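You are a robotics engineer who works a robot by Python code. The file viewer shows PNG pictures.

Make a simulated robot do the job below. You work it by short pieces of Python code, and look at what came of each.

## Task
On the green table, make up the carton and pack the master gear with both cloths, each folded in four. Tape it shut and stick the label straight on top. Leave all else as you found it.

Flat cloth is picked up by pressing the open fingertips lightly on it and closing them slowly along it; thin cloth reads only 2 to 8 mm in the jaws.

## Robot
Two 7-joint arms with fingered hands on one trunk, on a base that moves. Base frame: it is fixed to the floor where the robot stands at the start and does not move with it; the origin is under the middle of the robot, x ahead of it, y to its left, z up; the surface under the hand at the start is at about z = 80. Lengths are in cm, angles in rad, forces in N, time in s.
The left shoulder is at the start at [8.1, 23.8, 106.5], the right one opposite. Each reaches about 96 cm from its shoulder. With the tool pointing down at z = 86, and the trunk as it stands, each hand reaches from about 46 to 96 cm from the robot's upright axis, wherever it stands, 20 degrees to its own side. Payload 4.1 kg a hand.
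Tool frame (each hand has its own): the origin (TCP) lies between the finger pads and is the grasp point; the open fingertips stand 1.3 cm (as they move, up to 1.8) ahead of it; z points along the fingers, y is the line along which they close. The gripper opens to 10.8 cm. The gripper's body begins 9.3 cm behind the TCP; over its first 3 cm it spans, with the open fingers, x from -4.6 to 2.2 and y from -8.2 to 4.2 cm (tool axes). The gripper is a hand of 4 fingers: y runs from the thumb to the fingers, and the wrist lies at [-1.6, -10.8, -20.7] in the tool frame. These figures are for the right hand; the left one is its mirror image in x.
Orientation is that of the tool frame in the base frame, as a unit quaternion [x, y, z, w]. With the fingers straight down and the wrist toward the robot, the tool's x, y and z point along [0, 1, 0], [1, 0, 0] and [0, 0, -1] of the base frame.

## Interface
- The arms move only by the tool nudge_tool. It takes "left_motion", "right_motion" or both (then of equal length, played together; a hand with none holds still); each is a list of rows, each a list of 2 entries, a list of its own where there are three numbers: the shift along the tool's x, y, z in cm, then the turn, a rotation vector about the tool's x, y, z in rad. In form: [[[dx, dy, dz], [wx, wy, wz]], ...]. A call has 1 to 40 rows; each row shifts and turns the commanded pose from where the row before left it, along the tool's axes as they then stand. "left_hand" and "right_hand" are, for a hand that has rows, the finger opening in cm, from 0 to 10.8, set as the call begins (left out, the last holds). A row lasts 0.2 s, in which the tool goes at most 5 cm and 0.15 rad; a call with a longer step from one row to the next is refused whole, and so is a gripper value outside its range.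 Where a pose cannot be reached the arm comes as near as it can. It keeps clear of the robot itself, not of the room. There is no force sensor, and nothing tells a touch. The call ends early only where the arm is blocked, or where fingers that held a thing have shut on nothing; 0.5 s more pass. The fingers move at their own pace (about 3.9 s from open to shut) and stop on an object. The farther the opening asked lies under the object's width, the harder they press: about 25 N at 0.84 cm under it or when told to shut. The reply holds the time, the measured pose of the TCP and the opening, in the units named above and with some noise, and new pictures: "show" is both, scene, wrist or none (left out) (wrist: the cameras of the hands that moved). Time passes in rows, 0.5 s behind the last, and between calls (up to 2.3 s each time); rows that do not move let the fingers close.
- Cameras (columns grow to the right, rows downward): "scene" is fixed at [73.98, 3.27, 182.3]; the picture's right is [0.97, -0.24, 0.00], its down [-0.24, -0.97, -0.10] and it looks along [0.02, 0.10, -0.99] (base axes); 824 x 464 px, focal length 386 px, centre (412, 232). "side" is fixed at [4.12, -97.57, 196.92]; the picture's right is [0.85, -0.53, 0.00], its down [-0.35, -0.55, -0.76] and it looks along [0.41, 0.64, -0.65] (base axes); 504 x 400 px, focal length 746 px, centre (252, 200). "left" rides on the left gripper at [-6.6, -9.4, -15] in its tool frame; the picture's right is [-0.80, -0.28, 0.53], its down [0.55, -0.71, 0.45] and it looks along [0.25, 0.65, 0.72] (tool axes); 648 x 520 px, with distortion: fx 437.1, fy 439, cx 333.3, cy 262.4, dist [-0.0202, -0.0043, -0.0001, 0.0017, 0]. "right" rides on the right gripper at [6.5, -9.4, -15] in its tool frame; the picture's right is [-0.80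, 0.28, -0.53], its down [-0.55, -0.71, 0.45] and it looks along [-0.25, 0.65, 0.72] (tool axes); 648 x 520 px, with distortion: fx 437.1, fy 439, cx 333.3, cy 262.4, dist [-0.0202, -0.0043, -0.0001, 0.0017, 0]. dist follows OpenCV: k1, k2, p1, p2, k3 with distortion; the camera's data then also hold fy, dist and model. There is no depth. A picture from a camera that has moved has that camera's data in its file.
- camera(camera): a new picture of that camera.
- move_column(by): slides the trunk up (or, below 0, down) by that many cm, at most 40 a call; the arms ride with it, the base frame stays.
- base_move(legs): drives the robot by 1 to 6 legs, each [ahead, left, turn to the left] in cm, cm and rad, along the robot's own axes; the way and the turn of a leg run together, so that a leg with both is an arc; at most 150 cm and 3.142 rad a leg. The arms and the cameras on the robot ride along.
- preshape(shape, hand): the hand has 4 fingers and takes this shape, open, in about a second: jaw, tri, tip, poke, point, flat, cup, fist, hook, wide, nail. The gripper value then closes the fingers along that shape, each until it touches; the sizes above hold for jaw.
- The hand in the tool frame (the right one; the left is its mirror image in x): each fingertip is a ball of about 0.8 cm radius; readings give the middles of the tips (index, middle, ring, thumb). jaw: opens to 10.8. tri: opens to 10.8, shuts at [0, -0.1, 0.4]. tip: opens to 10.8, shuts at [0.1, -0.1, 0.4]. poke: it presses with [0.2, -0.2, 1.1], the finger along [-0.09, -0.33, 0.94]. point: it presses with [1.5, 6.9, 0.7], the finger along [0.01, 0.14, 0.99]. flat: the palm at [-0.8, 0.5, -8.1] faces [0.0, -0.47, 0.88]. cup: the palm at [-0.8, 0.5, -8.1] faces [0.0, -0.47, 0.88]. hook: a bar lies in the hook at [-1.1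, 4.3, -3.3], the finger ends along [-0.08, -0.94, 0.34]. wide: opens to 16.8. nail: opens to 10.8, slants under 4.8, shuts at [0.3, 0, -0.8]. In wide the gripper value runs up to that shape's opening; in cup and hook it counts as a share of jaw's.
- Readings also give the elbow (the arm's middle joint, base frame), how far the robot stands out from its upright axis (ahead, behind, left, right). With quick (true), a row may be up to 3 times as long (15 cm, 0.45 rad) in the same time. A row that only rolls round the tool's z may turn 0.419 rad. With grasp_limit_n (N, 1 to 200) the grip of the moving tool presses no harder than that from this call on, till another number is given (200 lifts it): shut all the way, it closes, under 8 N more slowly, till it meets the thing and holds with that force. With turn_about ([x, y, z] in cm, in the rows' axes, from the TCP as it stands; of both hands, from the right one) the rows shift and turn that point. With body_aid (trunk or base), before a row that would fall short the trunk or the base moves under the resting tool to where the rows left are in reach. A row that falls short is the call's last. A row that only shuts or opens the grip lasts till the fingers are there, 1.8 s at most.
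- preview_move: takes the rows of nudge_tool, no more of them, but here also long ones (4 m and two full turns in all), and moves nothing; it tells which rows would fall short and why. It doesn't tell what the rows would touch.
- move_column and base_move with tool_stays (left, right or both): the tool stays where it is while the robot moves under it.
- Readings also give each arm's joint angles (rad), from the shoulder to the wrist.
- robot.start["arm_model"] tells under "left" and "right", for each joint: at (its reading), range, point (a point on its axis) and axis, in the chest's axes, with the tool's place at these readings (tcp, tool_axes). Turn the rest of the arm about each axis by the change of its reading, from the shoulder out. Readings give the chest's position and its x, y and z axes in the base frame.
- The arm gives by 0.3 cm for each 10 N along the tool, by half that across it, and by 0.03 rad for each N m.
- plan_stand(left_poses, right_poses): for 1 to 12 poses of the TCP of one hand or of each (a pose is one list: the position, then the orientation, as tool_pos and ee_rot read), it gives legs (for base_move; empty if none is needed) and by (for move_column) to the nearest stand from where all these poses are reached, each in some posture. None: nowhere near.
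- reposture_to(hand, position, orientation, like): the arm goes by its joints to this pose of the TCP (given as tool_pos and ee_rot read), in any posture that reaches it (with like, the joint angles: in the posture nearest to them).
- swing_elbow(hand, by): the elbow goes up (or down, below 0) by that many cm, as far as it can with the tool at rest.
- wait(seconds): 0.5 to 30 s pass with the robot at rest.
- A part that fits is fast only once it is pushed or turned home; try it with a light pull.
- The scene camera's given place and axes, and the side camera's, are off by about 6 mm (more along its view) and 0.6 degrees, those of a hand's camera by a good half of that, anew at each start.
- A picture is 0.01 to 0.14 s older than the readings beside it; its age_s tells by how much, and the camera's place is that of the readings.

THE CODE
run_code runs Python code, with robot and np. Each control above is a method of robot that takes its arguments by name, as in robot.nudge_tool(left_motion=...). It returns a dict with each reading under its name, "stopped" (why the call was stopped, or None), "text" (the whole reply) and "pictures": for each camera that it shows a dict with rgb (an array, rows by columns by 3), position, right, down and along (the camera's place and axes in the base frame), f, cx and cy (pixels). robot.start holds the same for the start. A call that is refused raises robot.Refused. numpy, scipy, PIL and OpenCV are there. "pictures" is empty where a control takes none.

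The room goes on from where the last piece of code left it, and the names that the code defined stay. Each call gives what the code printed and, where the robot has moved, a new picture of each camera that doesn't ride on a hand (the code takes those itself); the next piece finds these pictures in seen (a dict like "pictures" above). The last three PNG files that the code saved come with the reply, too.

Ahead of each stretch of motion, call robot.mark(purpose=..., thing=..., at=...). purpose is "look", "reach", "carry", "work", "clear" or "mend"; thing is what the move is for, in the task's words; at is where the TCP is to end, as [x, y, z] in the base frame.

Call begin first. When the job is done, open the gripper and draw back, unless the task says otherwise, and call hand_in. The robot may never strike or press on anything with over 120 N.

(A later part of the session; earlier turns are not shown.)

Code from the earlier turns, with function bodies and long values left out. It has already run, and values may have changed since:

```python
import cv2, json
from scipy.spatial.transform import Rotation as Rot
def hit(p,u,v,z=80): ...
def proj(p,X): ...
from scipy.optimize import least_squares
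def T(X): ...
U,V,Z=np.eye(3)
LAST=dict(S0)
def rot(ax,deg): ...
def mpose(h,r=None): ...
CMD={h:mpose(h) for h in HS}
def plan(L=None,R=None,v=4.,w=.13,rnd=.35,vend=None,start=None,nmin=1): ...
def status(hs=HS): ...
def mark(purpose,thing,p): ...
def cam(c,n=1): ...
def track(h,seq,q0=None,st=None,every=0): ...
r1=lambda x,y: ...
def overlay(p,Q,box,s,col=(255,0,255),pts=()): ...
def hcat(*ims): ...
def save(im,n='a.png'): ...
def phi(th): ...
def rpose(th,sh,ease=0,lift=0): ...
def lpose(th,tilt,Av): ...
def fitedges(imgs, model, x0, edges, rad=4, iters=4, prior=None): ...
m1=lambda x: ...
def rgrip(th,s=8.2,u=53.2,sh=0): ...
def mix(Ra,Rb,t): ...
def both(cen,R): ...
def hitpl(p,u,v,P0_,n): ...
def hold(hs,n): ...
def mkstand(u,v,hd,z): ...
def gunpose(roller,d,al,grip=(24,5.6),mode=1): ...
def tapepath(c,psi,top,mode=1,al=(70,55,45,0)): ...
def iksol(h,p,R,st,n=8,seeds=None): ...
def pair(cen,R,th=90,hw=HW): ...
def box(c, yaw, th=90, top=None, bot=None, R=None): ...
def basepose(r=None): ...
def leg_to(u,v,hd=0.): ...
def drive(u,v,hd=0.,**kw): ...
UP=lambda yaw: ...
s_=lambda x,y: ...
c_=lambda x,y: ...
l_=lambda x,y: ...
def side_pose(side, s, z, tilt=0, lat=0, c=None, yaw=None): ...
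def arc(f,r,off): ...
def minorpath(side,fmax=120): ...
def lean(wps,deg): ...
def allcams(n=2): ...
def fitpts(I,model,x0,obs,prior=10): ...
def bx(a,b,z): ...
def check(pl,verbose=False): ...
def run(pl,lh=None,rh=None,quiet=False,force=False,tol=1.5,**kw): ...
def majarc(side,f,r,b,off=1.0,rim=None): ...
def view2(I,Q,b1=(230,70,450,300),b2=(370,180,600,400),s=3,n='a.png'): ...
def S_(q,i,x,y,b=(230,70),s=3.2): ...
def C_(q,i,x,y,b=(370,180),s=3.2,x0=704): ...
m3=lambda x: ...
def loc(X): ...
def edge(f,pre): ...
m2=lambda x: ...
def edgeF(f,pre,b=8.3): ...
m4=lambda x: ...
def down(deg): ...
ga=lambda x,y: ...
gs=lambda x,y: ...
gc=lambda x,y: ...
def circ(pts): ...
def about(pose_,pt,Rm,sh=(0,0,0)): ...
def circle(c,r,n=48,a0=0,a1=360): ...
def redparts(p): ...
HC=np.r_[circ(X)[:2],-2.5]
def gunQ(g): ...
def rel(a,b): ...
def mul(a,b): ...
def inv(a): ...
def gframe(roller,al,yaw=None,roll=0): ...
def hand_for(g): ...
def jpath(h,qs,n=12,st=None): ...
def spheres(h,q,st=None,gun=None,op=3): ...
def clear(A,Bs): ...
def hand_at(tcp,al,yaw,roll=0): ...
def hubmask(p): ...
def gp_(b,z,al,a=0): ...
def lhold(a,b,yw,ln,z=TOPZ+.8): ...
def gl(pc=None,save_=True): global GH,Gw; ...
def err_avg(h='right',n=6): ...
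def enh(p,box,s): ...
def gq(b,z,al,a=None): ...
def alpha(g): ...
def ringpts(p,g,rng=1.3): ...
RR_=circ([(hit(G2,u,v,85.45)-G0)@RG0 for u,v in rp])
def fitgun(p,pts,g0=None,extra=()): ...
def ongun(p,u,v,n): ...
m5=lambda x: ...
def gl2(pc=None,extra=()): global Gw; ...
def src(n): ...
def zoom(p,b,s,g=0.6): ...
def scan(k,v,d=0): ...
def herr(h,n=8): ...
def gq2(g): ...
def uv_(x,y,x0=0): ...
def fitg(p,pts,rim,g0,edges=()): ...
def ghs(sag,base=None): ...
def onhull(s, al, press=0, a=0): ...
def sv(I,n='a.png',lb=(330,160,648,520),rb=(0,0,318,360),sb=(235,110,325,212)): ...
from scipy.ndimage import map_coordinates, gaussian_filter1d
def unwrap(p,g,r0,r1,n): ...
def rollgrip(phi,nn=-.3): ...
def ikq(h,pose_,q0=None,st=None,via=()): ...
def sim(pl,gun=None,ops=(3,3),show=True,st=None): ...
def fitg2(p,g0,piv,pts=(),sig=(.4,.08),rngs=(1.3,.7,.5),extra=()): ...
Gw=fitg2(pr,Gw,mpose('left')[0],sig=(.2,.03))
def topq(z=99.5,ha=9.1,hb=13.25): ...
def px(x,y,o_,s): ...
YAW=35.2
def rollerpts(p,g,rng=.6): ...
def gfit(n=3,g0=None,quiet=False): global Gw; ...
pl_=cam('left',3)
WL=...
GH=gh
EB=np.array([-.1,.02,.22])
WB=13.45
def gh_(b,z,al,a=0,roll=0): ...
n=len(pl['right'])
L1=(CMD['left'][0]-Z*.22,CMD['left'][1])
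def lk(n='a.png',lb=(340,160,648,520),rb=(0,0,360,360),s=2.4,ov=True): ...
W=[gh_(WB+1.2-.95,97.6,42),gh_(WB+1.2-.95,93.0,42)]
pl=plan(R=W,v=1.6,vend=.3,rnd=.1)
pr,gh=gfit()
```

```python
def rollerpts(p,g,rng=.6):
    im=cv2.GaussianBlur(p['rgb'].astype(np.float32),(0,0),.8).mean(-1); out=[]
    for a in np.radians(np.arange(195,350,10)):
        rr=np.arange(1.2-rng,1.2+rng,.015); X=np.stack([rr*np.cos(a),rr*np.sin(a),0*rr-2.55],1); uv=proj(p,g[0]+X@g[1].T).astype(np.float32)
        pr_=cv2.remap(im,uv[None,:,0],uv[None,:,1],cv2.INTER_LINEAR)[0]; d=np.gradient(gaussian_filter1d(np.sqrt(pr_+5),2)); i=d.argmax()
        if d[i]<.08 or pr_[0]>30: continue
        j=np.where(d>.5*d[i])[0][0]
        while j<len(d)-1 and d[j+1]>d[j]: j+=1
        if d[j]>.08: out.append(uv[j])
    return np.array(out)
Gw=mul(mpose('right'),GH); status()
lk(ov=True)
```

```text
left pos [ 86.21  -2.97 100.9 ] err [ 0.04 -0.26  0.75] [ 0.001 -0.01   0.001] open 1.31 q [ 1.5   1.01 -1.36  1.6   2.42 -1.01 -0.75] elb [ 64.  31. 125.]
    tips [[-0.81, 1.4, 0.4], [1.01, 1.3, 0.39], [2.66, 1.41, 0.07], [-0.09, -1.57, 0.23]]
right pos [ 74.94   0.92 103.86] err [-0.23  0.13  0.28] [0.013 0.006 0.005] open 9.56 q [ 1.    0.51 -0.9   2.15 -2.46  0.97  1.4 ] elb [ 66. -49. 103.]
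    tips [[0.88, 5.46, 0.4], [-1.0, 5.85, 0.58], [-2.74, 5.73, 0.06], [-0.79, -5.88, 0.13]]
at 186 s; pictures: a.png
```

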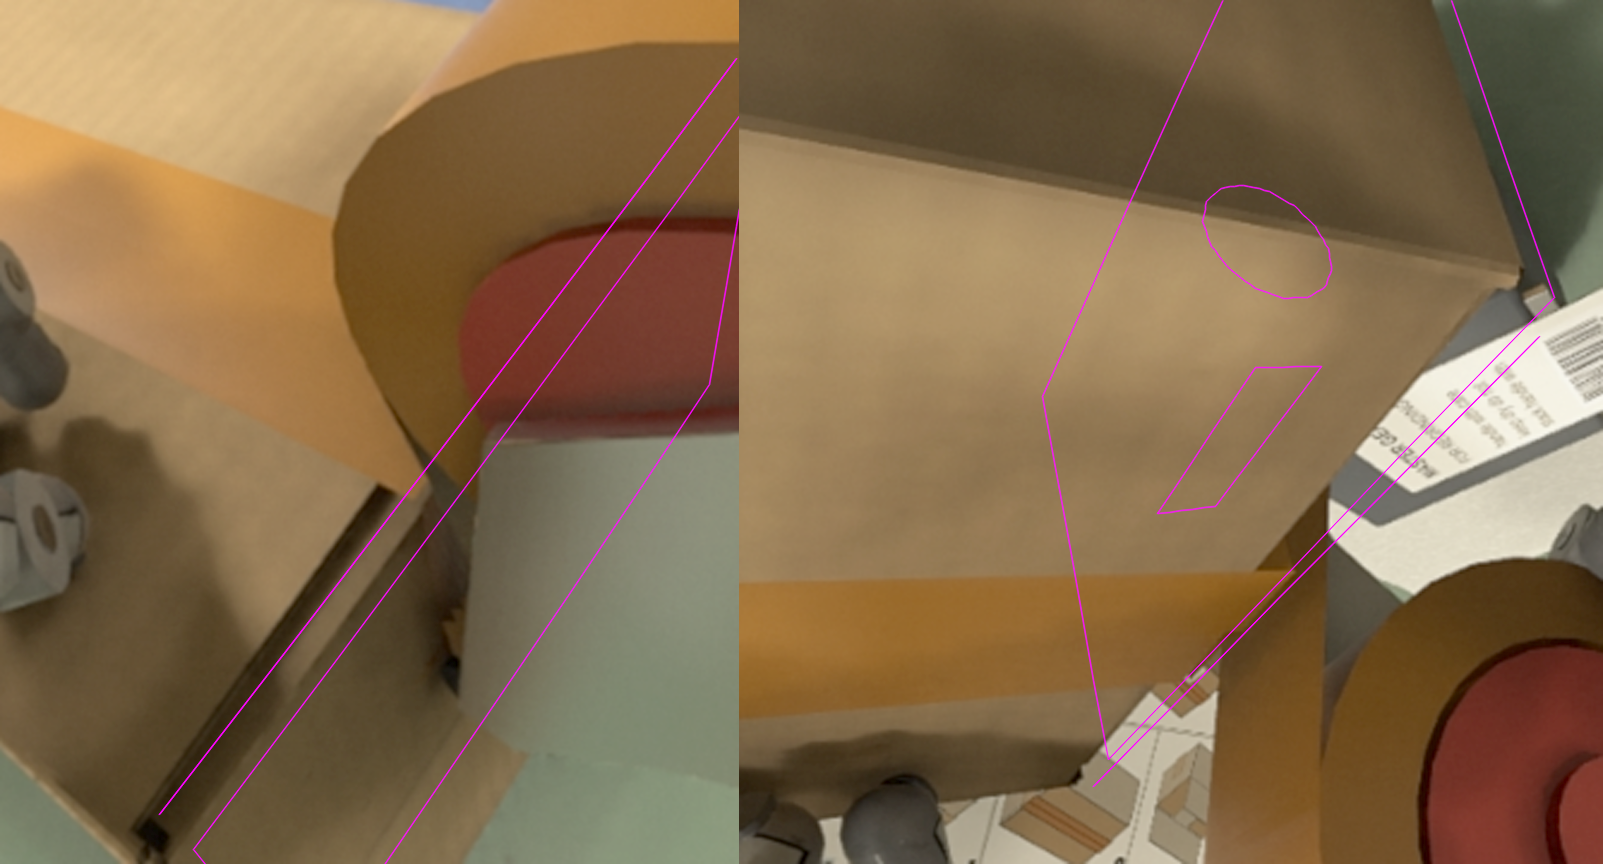

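```python
I=allcams(8)
save(hcat(zoom(I['left'],(470,330,590,480),6,.5),zoom(I['right'],(170,180,290,330),6,.5)),'a.png')
save(hcat(zoom(I['scene'],(385,195,485,295),9,.7),zoom(I['side'],(225,110,325,210),9,.6)),'b.png')
```

```text
at 186 s; pictures: a.png, b.png
```

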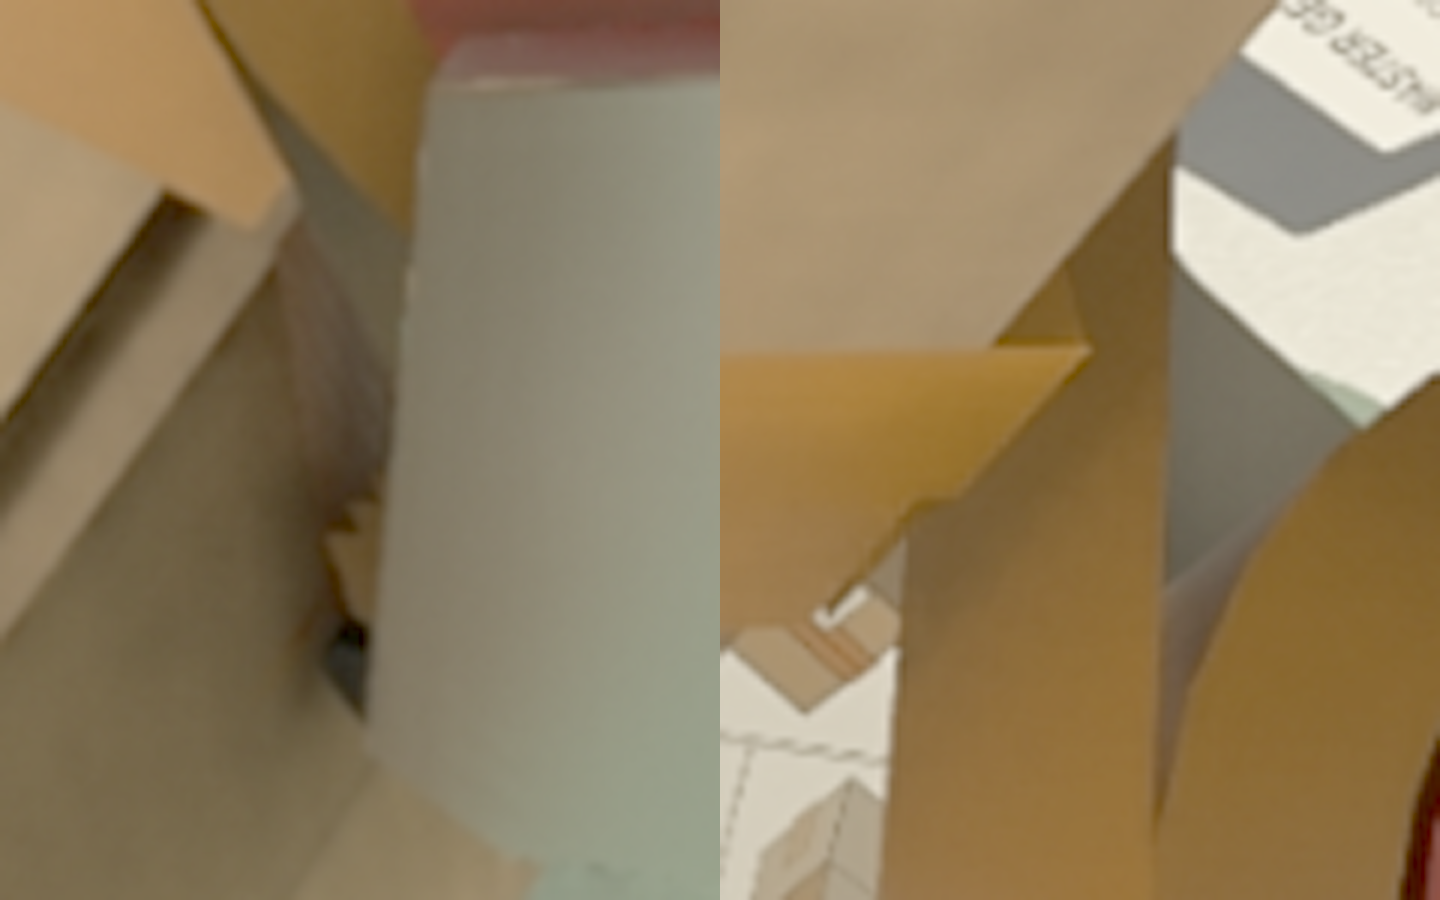

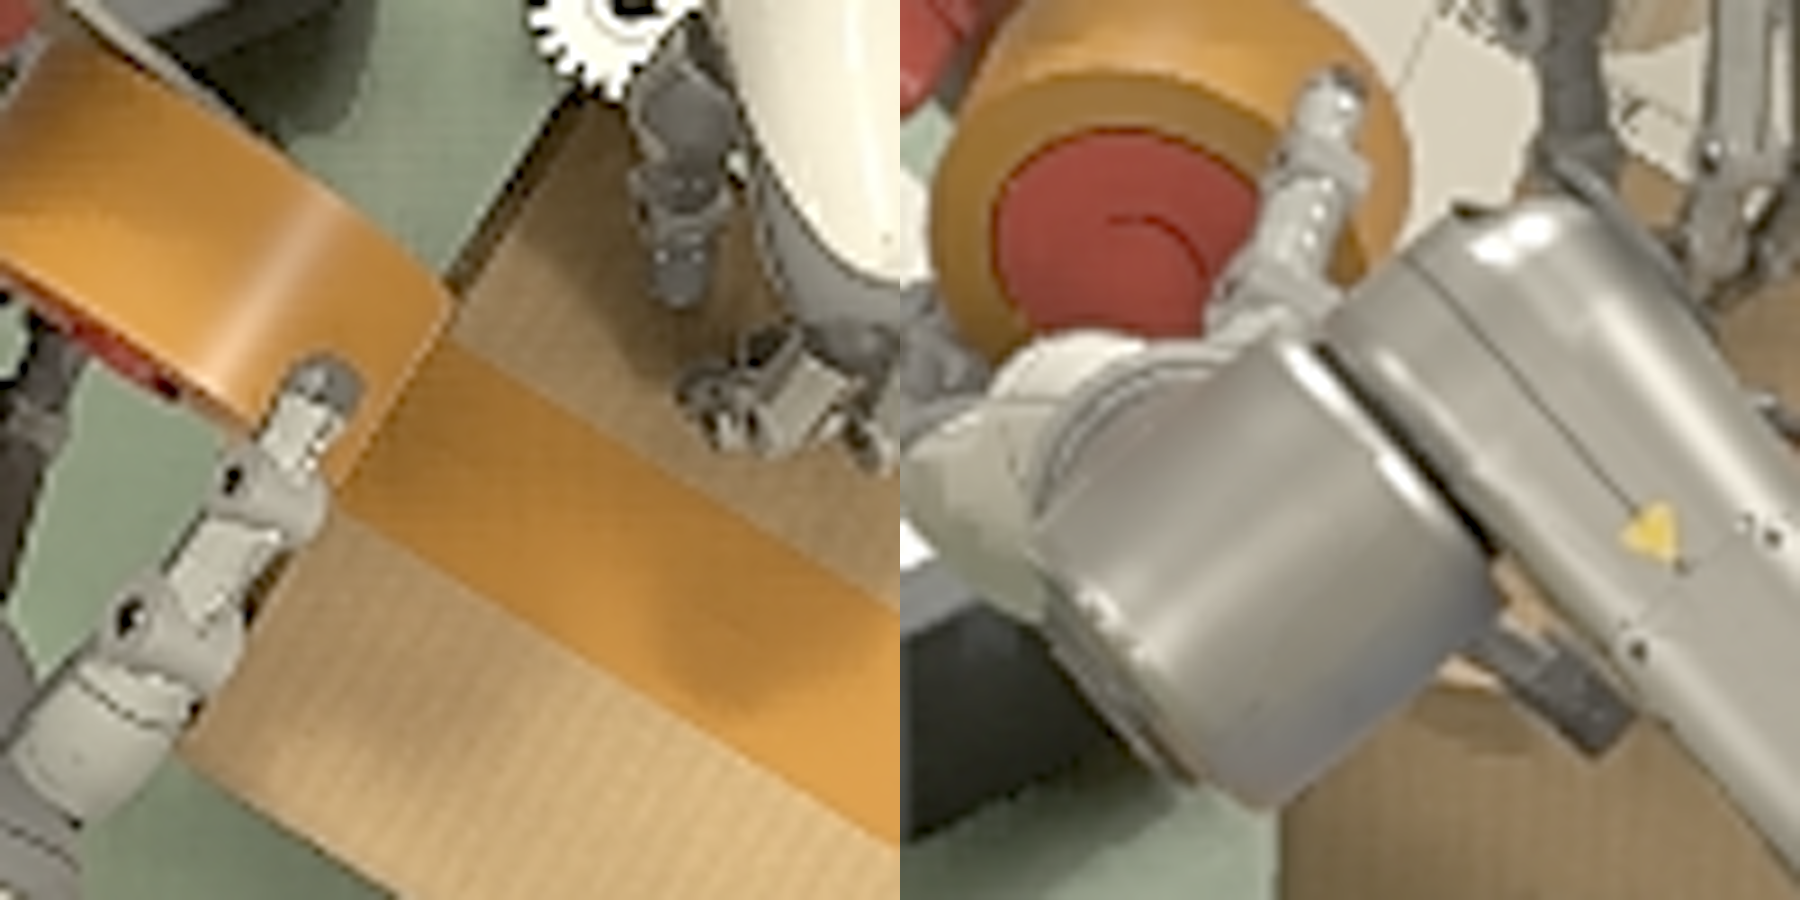

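```python
def gb_(bb,zb,al,a=0):
    g=gframe([0,0,0],al); c=bx(a,bb,zb)-g[1]@[1.21,2.59,0]; l=loc(c); return gh_(l[1],l[2],al,a)
print(loc(Gw[0]))
W=[gb_(12.5,95.6,50),gb_(12.3,95.8,56)]
pl=plan(R=W,v=1.6,w=.07,vend=.3); print(len(pl['right']))
mark('work','tape (tip the blade into it)',W[-1][0])
run(pl); status(['left'])
pr,gh=gfit(); I=allcams(5)
save(hcat(zoom(I['left'],(400,280,648,520),3.6,.5),zoom(I['right'],(0,0,360,360),2.4,.5)),'a.png')
```

```text
[-0.   14.01 93.02]
6
t 187.2 rows 6
right pos [ 76.2   -1.06 104.76] err [-0.49  0.3   0.37] [0.014 0.005 0.007] open 9.54 q [ 0.91  0.58 -0.84  2.12 -2.33  0.75  1.42] elb [ 64. -52. 101.]
    tips [[0.88, 5.46, 0.4], [-1.0, 5.85, 0.58], [-2.74, 5.73, 0.06], [-0.79, -5.88, 0.13]]
left pos [ 86.16  -2.85 100.9 ] err [-0.   -0.13  0.75] [ 0.003 -0.008  0.   ] open 1.38 q [ 1.5   1.01 -1.36  1.59  2.42 -1.01 -0.75] elb [ 64.  31. 125.]
    tips [[-0.81, 1.4, 0.4], [1.01, 1.3, 0.39], [2.66, 1.41, 0.07], [-0.09, -1.57, 0.23]]
n 24 0 shift [-0.09  0.09  0.02] turn [ 0.2 -1.3 -0. ] | roller [ 0.17 14.51 93.52] alpha 56.8 n [1.    0.017 0.025] blade [ 0.13 13.01 95.96]
at 187 s; pictures: scene, side, a.png
```

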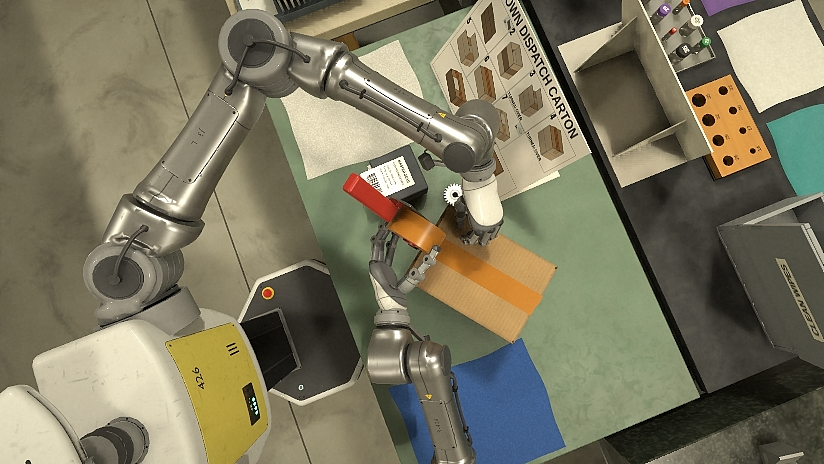

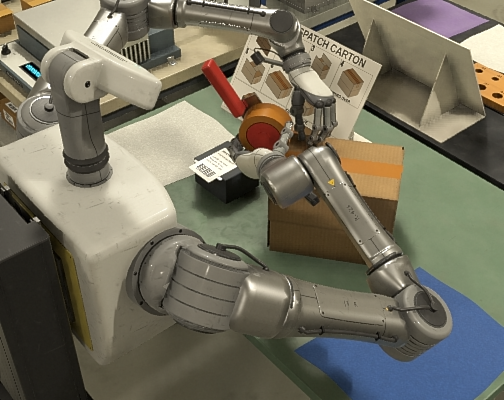

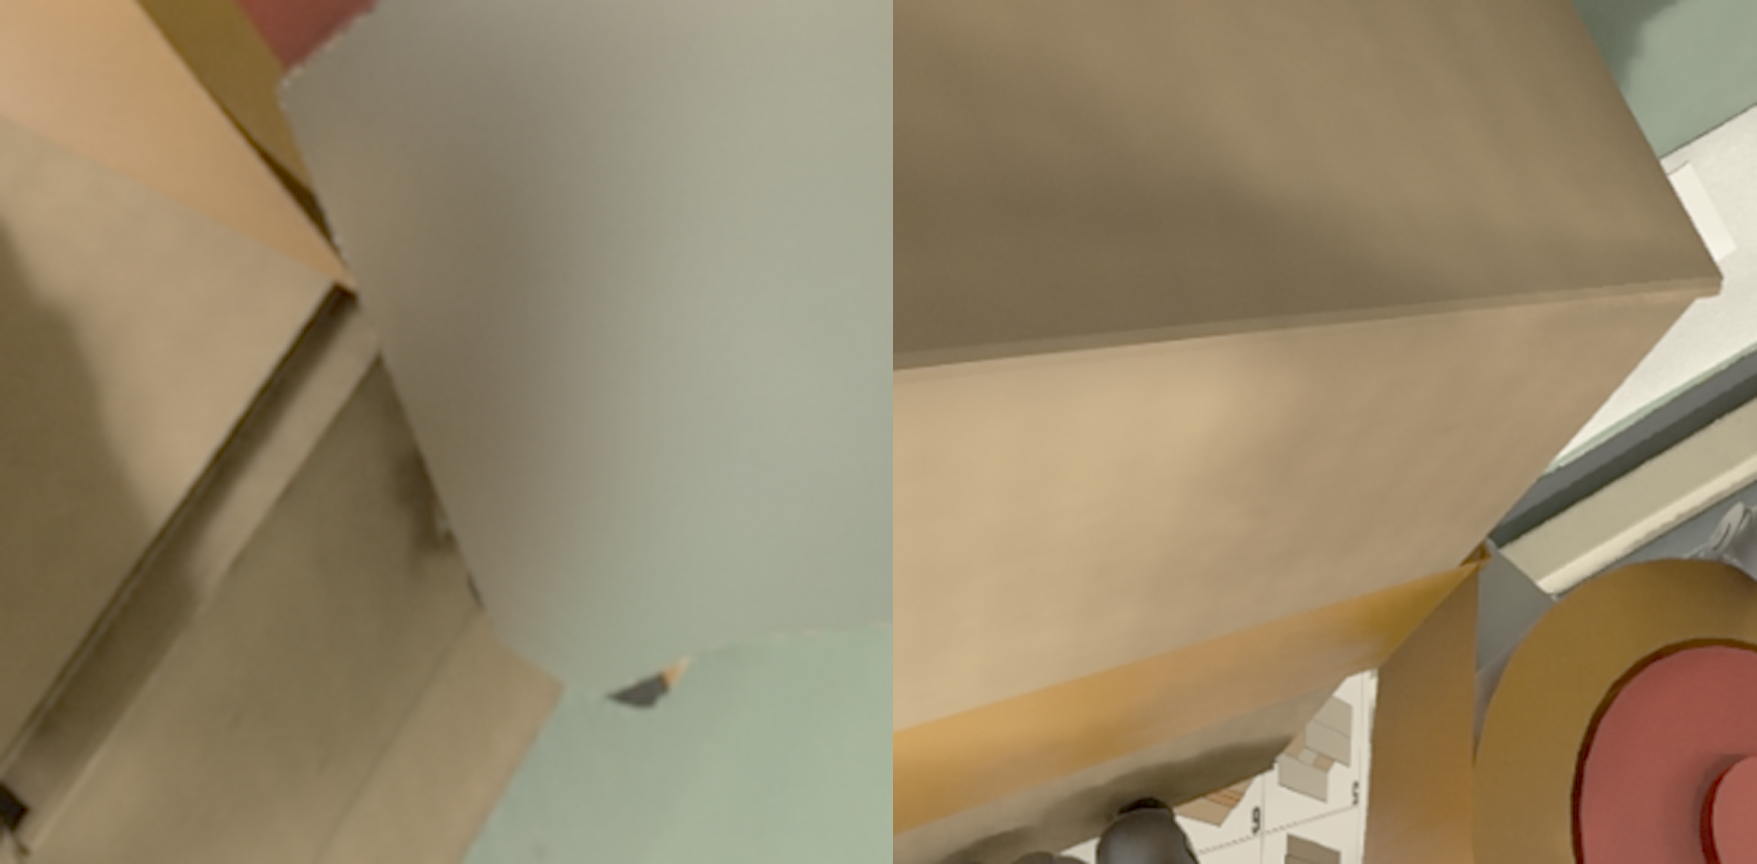

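```python
W=[gh_(18.5,96,58)]
pl=plan(R=W,v=2.5)
mark('clear','tape gun (draw it off the cut)',W[-1][0])
run(pl); status(['left'])
pr,gh=gfit(); I=allcams(4)
save(hcat(zoom(I['left'],(400,280,648,520),3.6,.5),zoom(I['right'],(0,0,360,360),2.4,.5)),'a.png')
```

```text
t 189.3 rows 4
right pos [ 74.15   2.32 107.28] err [-0.04  0.13  0.22] [ 0.001 -0.008 -0.003] open 10.66 q [ 0.95  0.46 -0.8   2.15 -2.42  0.89  1.51] elb [ 65. -47. 100.]
    tips [[0.98, 5.43, 0.52], [-0.88, 5.69, 0.44], [-2.59, 5.55, -0.03], [-0.79, -5.88, 0.13]]
left pos [ 86.17  -2.82 100.87] err [ 0.   -0.1   0.72] [ 0.003 -0.006  0.002] open 1.4 q [ 1.5   1.01 -1.36  1.6   2.42 -1.01 -0.75] elb [ 64.  31. 125.]
    tips [[-0.81, 1.4, 0.4], [1.01, 1.3, 0.39], [2.66, 1.41, 0.07], [-0.09, -1.57, 0.23]]
n 24 16 shift [0.04 0.04 0.07] turn [ 0.3  1.1 -0. ] | roller [ 0.09 18.53 95.96] alpha 57.8 n [ 1.    -0.018 -0.007] blade [ 0.08 16.98 98.36]
at 189 s; pictures: scene, side, a.png
```

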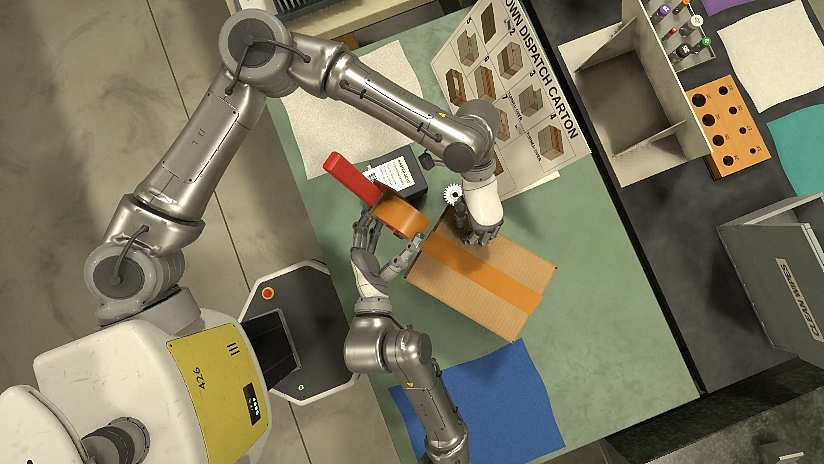

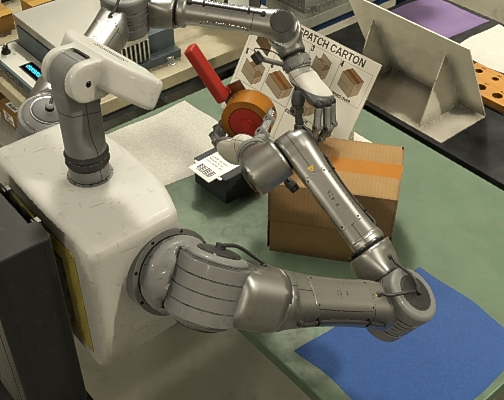

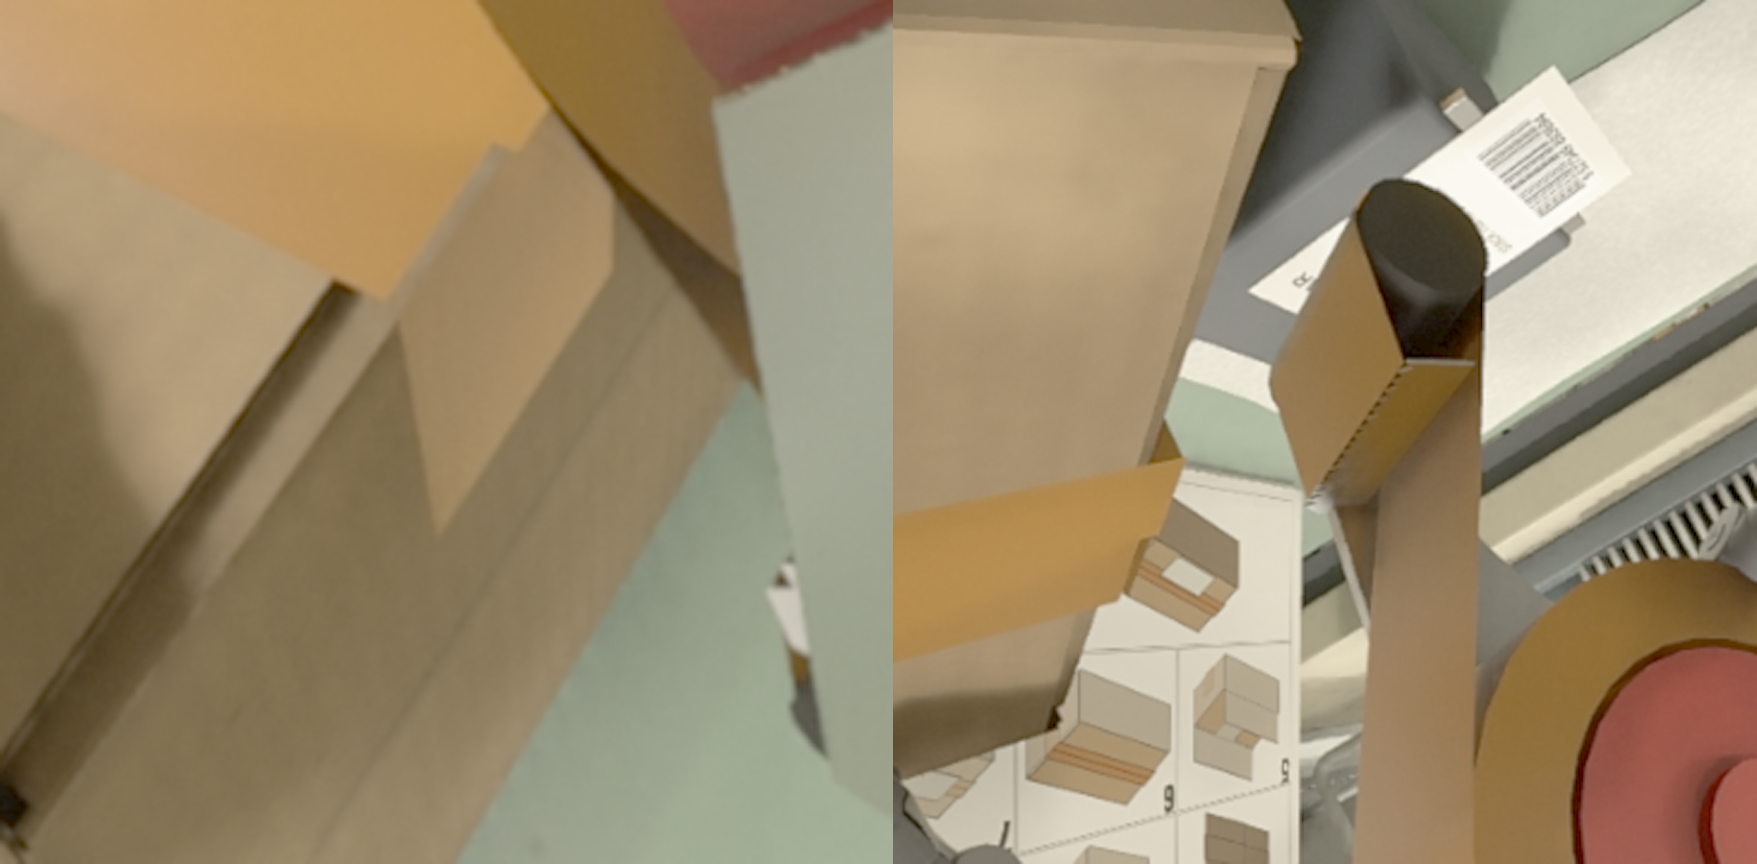

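```python
GH=gh
ps=cam('scene',6)
def notch(p,X,r=5):
    u,v=proj(p,X); u0,v0=int(round(u)),int(round(v)); im=p['rgb'][v0-r:v0+r+1,u0-r:u0+r+1].astype(float).mean(-1); im=cv2.GaussianBlur(im,(0,0),.6)
    j,i=np.unravel_index(im.argmin(),im.shape); w=np.clip(im.min()+25-im,0,None); yy,xx=np.mgrid[:2*r+1,:2*r+1]; w*=((yy-j)**2+(xx-i)**2<=2.1)
    return u0-r+(w*xx).sum()/w.sum(),v0-r+(w*yy).sum()/w.sum()
uvs=[notch(ps,bx(a,b,99.25),6) for a,b in((-8.9,12.5),(8.9,-13),(-8.9,-13.5))]
print(uvs,[loc(hit(ps,*uv,99.25)) for uv in uvs])
save(overlay(ps,topq(),np.array([385,210,575,360]),5,pts=[hit(ps,*uv,99.25) for uv in uvs]))
```

```text
[(np.float64(404.76797654840146), np.float64(277.0)), (np.float64(555.5952020924466), np.float64(267.37594288651513)), (np.float64(503.51271816490055), np.float64(346.9903306908354))] [array([-8.79, 12.27, 99.25]), array([ 10.34, -12.99,  99.25]), array([ -9.49, -12.6 ,  99.25])]
at 189 s; pictures: a.png
```

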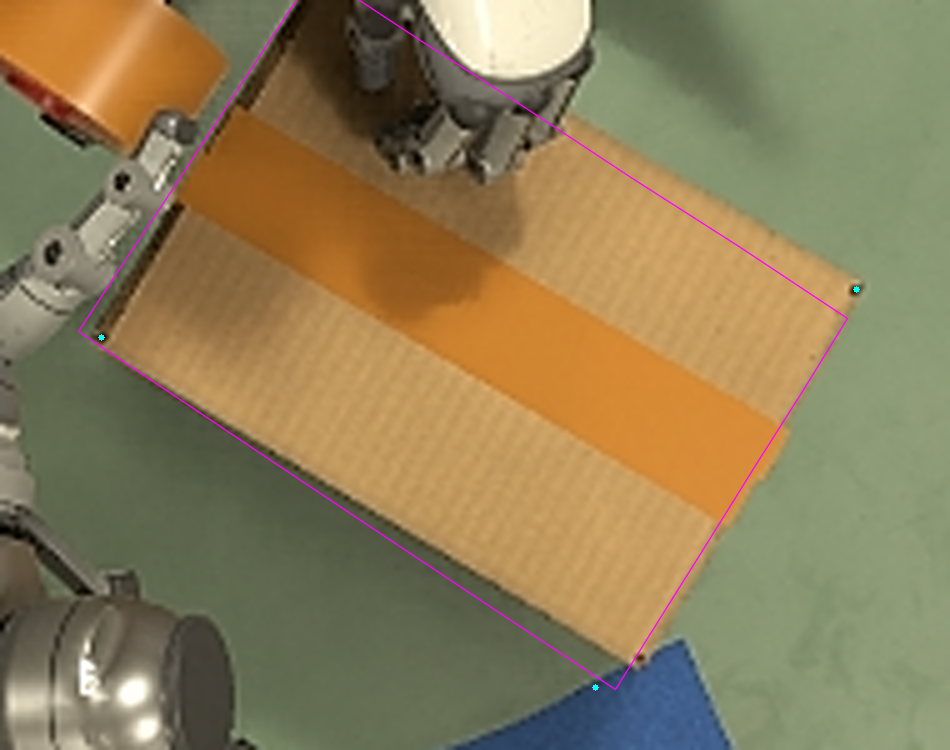

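```python
uvs[2]=notch(ps,hit(ps,*px(640,658,(385,210),5),99.25),2)
N3=[loc(hit(ps,*uv,99.25)) for uv in uvs]; pl_=cam('left',3); N4=loc(hit(pl_,400+12/3.6,280+800/3.6,99.25)); print(N3,N4)
print('long',np.degrees(np.arctan2(-(N3[0]-N3[2])[0],(N3[0]-N3[2])[1])),np.degrees(np.arctan2(-(N4-N3[1])[0],(N4-N3[1])[1])),'short',np.degrees(np.arctan2((N3[1]-N3[2])[1],(N3[1]-N3[2])[0])),np.degrees(np.arctan2((N4-N3[0])[1],(N4-N3[0])[0])))
```

```text
[array([-8.79, 12.27, 99.25]), array([ 10.34, -12.99,  99.25]), array([ -7.48, -13.57,  99.25])] [ 8.98 13.08 99.25]
long 2.902216226295624 2.9862558076601777 short 1.8641877062591294 2.6098750013768934
at 189 s; pictures: none, as the robot has not moved
```

```python
BC_=bx(.76,-.3,0)[:2]; YAW=37.8; A_=rot(Z,YAW)@U; B_=rot(Z,YAW)@V
W=[gh_(17,103.5,64,-.7),gh_(2,105.5,72,-.7),gh_(-16,104,80,-.3),gh_(-17,98,81),gh_(-16.0,94.4,81)]
pl=plan(R=W,v=4.8,vend=.3); n=len(pl['right']); check(pl,True); print(n,sim(pl,GH,(1.2,10.5),False))
mark('carry','tape gun (to the right end wall)',W[-1][0])
run(pl)
pr,gh=gfit()
WR={'w':np.array([bx(-8.8,-13.45,98.9),bx(8.8,-13.45,98.9),bx(8.8,-13.45,89),bx(-8.8,-13.45,89)]),'t':np.array([bx(-8.8,-13.0,99.5),bx(8.8,-13.0,99.5)])}
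save((255*(overlay(pr,{**{k:v for k,v in gq2(Gw).items() if k in('roller','blade')},**WR},np.array([0,0,480,400]),2.6)/255.)**.6).astype('uint8'))
```

```text
{'right': ([0.67, 0.68, -0.4, 1.28, -0.87, 1.0, 0.01], 0.0, 0.38, (4, 0))}
13 (0.9, 'fing', 'roller')
t 193.1 rows 13
right pos [ 98.12 -28.94 104.96] err [-0.04  0.03  0.31] [-0.001 -0.008 -0.003] open 9.7 q [ 0.66  0.66 -0.35  1.3  -0.92  1.02  0.04] elb [ 57. -58.  96.]
    tips [[0.98, 5.43, 0.52], [-0.92, 5.68, 0.56], [-2.59, 5.57, 0.13], [-0.7, -6.03, 0.13]]
n 25 13 shift [ 0.02 -0.1  -0.09] turn [0.4 0.7 0.8] | roller [ -0.04 -16.04  94.53] alpha 81.5 n [ 1.    -0.01  -0.004] blade [ -0.06 -18.42  96.11]
at 193 s; pictures: scene, side, a.png
```

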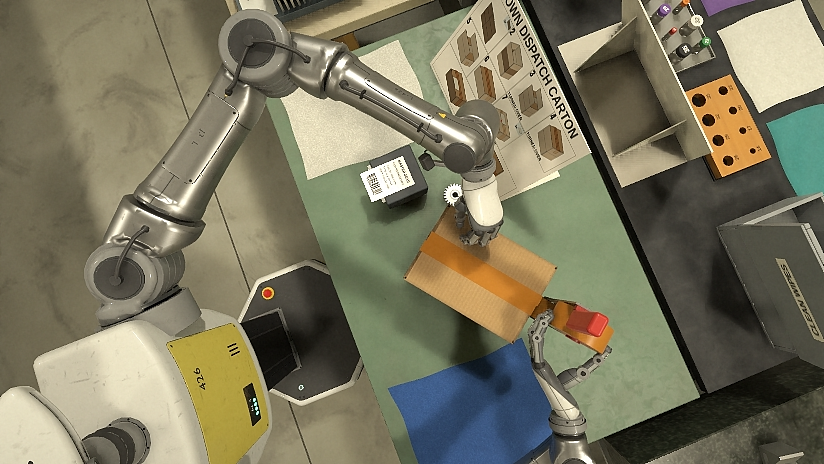

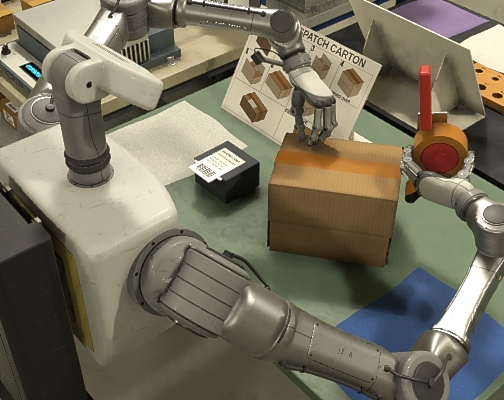

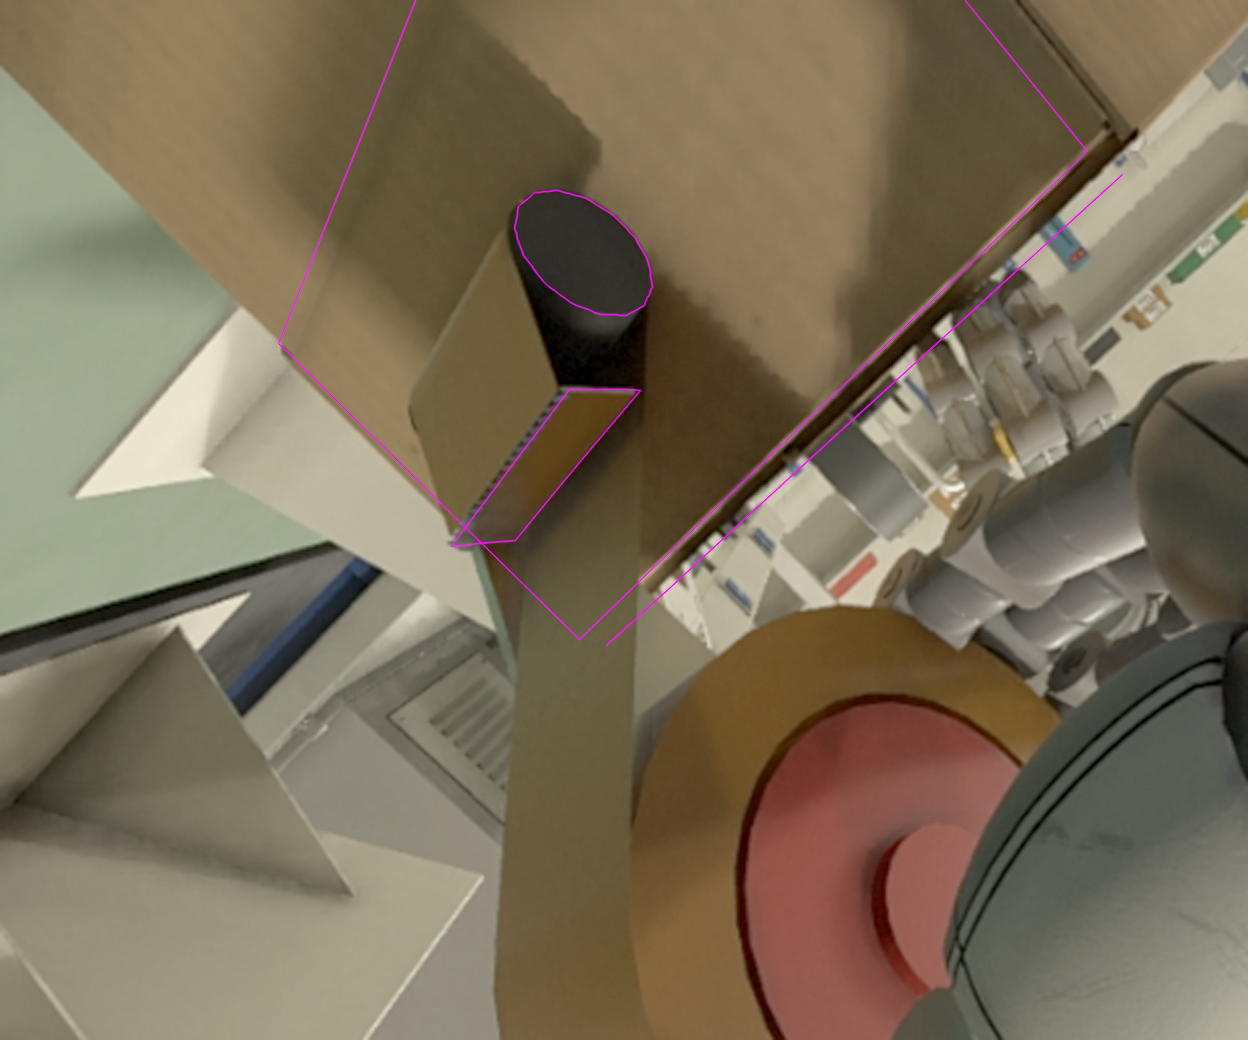

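```python
GH=gh
def corner(sg,angs,pre,als,zc=98.95,bc=12.9):
    return [gh_(sg*(bc+(1.75-p_)*np.cos(np.radians(t))),zc+(1.75-p_)*np.sin(np.radians(t)),al) for t,p_,al in zip(angs,pre,als)]
w0=[gh_(-14.65+.65,94.3,81)]
W=[gh_(-14.0,96.5,81)]+corner(-1,(0,30,60,90),(.6,.45,.3,.25),(80,79,78,76))+[gh_(-10,100.45,72)]
p1_=plan(R=w0,v=.8,vend=.2)['right']; p2_=plan(R=W,v=1.5,rnd=.1,vend=.5,start={'right':w0[-1]})['right']
pl={'right':p1_+[p1_[-1]]+p2_}; print(len(pl['right'])); check(pl,True)
mark('work','tape (from the right wall onto the bottom seam)',W[-1][0])
run(pl); status(['left'])
pr,gh=gfit()
save((255*(overlay(pr,{**{k:v for k,v in gq2(Gw).items() if k in('roller','blade')},**WR},np.array([0,0,480,400]),2.6)/255.)**.6).astype('uint8'))
```

```text
15
{'right': ([0.74, 0.78, -0.49, 1.56, -1.03, 0.82, 0.22], 0.0, 0.95, (4, 14))}
STOPPED stopped in row 12 (left hand): the held thing left the tool; the commanded pose is now the measured one
time_s: 196.3
left_tool_pos: [85.82, 8.45, 100.95]
left_ee_rot: [0.983, 0.112, -0.117, 0.082]
left_opening: 1.3
left_shape: jaw
left_fingertips: [[-0.81, 1.4, 0.4], [1.01, 1.3, 0.39], [2.66, 1.41, 0.07], [-0.01, -1.64, 0.35]]
left_joint angles: [1.501, 1.016, -1.363, 1.602, 2.414, -1.014, -0.738]
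left_elbow: [59.2, 39.5, 125.3]
right_tool_pos: [98.5, -13.08, 111.17]
right_ee_rot: [-0.342, 0.574, 0.197, 0.718]
right_opening: 9.7
right_shape: wide
right_fingertips: [[0.98, 5.43, 0.52], [-0.92, 5.68, 0.56], [-2.79, 5.59, 0.17], [-0.7, -6.03, 0.13]]
right_joint angles: [0.717, 0.726, -0.382, 1.463
right pos [ 95.93 -25.91 111.17] err [ 2.46 -3.15 -0.06] [ 0.069  0.04  -0.002] open 9.7 q [ 0.72  0.73 -0.38  1.46 -0.99  0.93  0.18] elb [ 58. -59.  99.]
    tips [[0.98, 5.43, 0.52], [-0.92, 5.68, 0.56], [-2.79, 5.59, 0.17], [-0.7, -6.03, 0.13]]
Traceback (most recent call last):
  File "code139", line 10, in <module>
    run(pl); status(['left'])
    ~~~^^^^
  File "code43", line 11, in run
    r=_run(pl,lh,rh,quiet,**kw)
  File "code9", line 70, in run
    raise RuntimeError('stopped')
RuntimeError: stopped
at 196 s; pictures: scene, side
```

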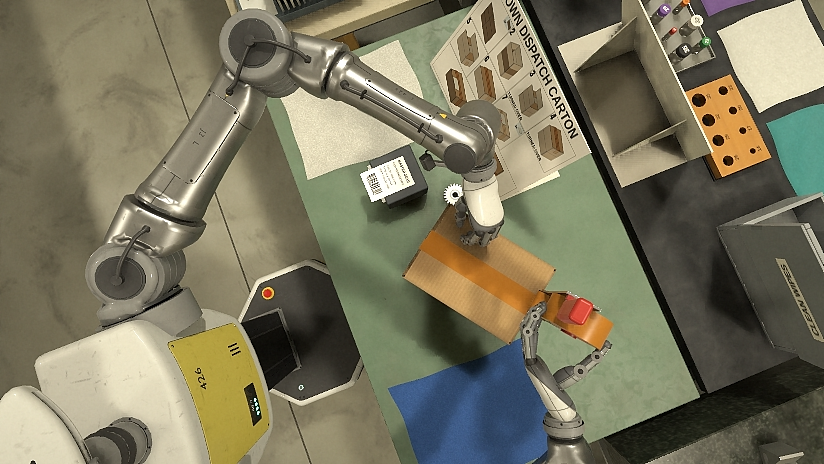

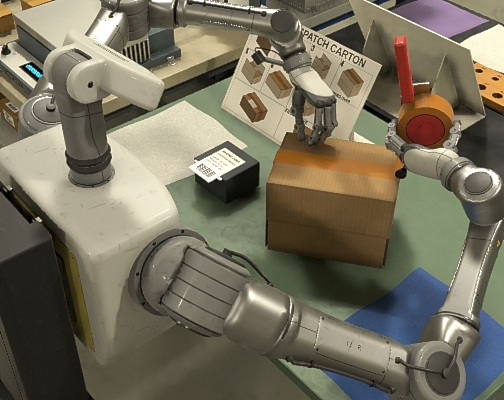

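```python
def cmdcheck(h):
    r=robot.preview_move(**{h+'_motion':[[[0,0,0],[0,0,0]]]}); k=[k for k in r if 'fingertips at the last' in k][0]
    P_=np.array([T(np.array(x)) for x in r[k]]); t=np.array(LAST[h+'_fingertips'])
    print(h,'robot cmd - CMD',(P_-(CMD[h][0]+t@CMD[h][1].T)).mean(0).round(2),' robot cmd - measured',(P_-(mpose(h)[0]+t@mpose(h)[1].T)).mean(0).round(2))
cmdcheck('left'); cmdcheck('right'); status()
pr,gh=gfit()
save((255*(overlay(pr,{**{k:v for k,v in gq2(Gw).items() if k in('roller','blade')},**WR},np.array([0,0,480,400]),2.6)/255.)**.6).astype('uint8'))
```

```text
left robot cmd - CMD [0.08 0.07 0.65]  robot cmd - measured [ 0.05  0.25 -0.14]
right robot cmd - CMD [-0.11  0.04  0.  ]  robot cmd - measured [-0.11  0.04  0.  ]
left pos [ 86.19  -2.9  100.95] err [ 0.02 -0.19  0.8 ] [ 0.012 -0.004  0.003] open 1.3 q [ 1.5   1.02 -1.36  1.6   2.41 -1.01 -0.74] elb [ 64.  31. 125.]
    tips [[-0.81, 1.4, 0.4], [1.01, 1.3, 0.39], [2.66, 1.41, 0.07], [-0.01, -1.64, 0.35]]
right pos [ 95.93 -25.91 111.17] err [0. 0. 0.] [0. 0. 0.] open 9.7 q [ 0.72  0.73 -0.38  1.46 -0.99  0.93  0.18] elb [ 58. -59.  99.]
    tips [[0.98, 5.43, 0.52], [-0.92, 5.68, 0.56], [-2.79, 5.59, 0.17], [-0.7, -6.03, 0.13]]
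n 26 15 shift [-0.   -0.06 -0.07] turn [ 0.5 -0.6 -0. ] | roller [  0.29 -13.26 100.43] alpha 76.5 n [ 1.    -0.008  0.022] blade [  0.23 -15.5  102.21]
at 196 s; pictures: scene, side, a.png
```

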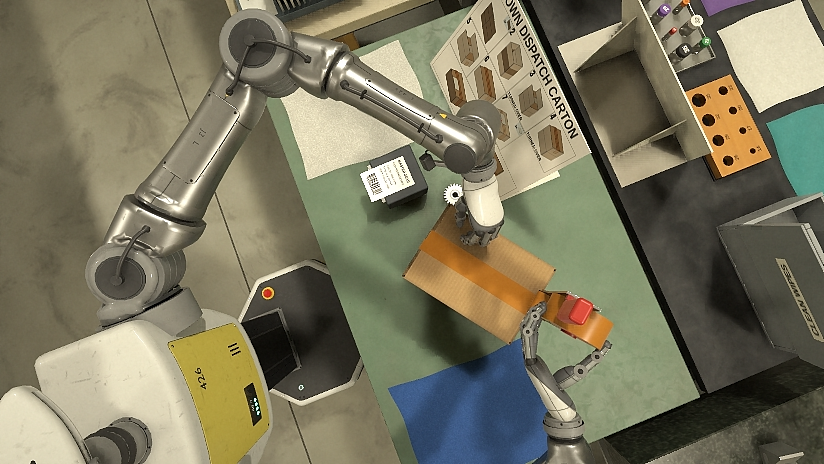

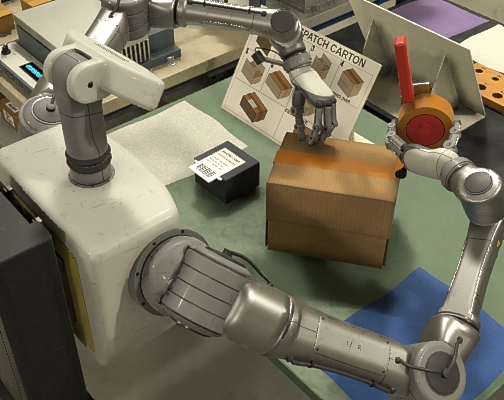

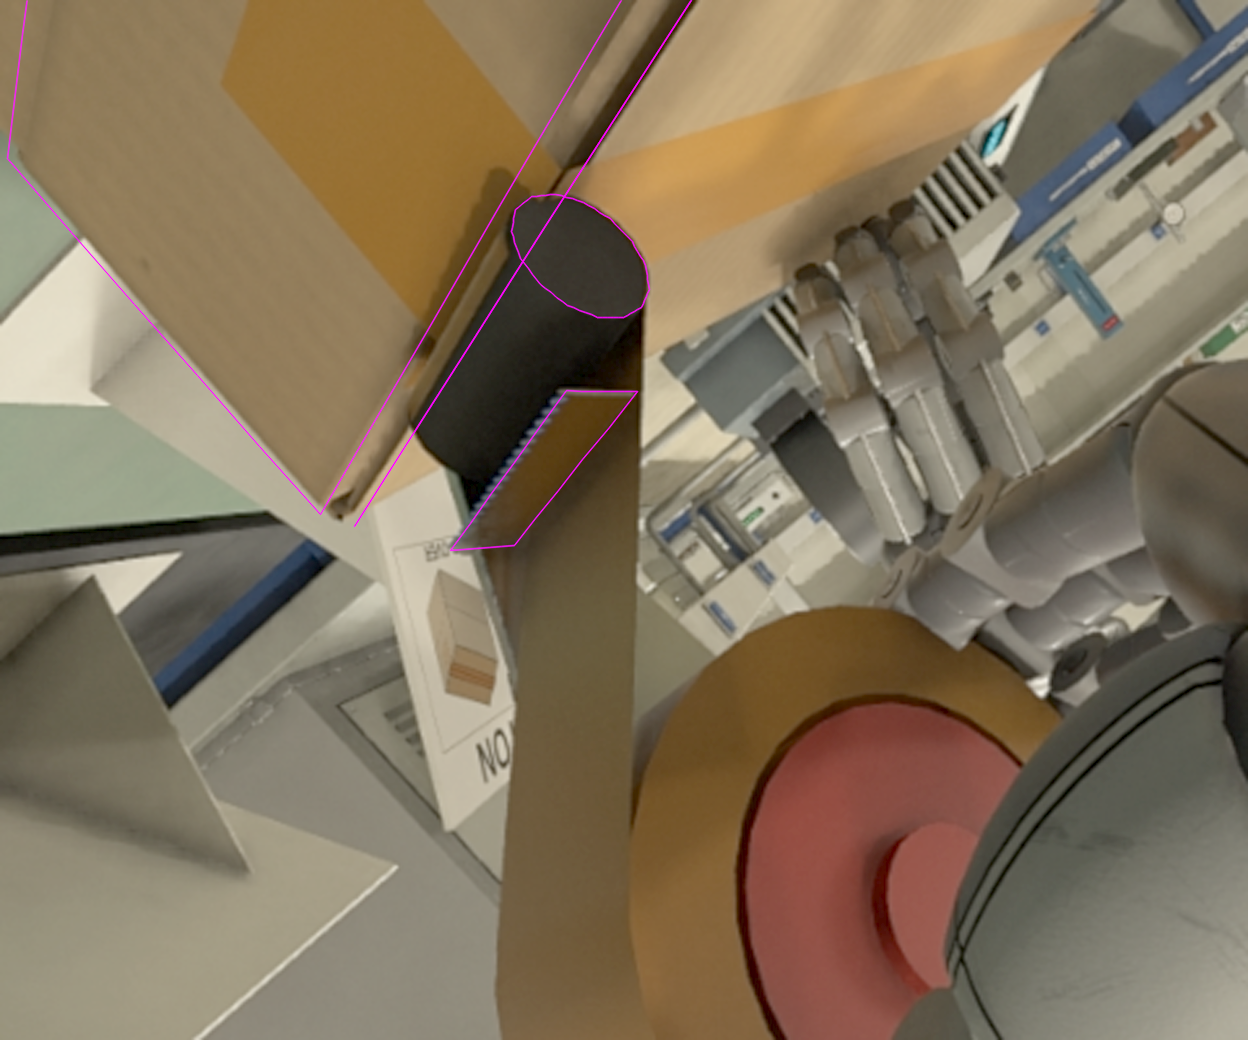

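```python
CMD['left']=(mpose('left')[0]+[.05,.25,-.14],mpose('left')[1]); CMD['right']=(mpose('right')[0]+[-.11,.04,0],mpose('right')[1]); EB=np.zeros(3); GH=gh
W=[gh_(-12.4,100.35,75),gh_(-6,100.35,66),gh_(0,100.35,60)]
pl=plan(R=W,v=2.5,rnd=.15,vend=.6); n=len(pl['right'])
pl['left']=[(CMD['left'][0]-Z*.5,CMD['left'][1])]*n
print(n,sim(pl,GH,(1.2,10.5),False))
mark('work','tape (along the bottom seam)',W[-1][0])
run(pl)
pr,gh=gfit()
save((255*(overlay(pr,{**{k:v for k,v in gq2(Gw).items() if k in('roller','blade')},**WL},np.array([0,0,480,400]),2.6)/255.)**.6).astype('uint8'))
```

```text
8 (3.1, 'fing', 'roll')
t 198.4 rows 8
right pos [ 85.83 -12.85 111.74] err [0.01 0.07 0.12] [-0.002 -0.003 -0.001] open 9.68 q [ 0.87  0.81 -0.66  1.86 -1.48  0.66  0.65] elb [ 61. -60. 105.]
    tips [[0.91, 5.4, 0.46], [-0.92, 5.68, 0.56], [-2.79, 5.59, 0.17], [-0.7, -6.03, 0.13]]
left pos [ 86.17  -2.73 100.91] err [-0.07 -0.08  0.6 ] [ 0.    -0.004  0.   ] open 1.09 q [ 1.5   1.01 -1.36  1.6   2.41 -1.02 -0.74] elb [ 64.  31. 125.]
    tips [[-0.81, 1.4, 0.4], [1.01, 1.3, 0.39], [2.66, 1.41, 0.07], [-0.07, -1.48, 0.44]]
n 23 16 shift [-0.06 -0.12 -0.07] turn [ 0.3 -1.   0.2] | roller [  0.2   -0.02 100.58] alpha 60.0 n [1.    0.003 0.019] blade [  0.16  -1.66 102.93]
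at 198 s; pictures: scene, side, a.png
```

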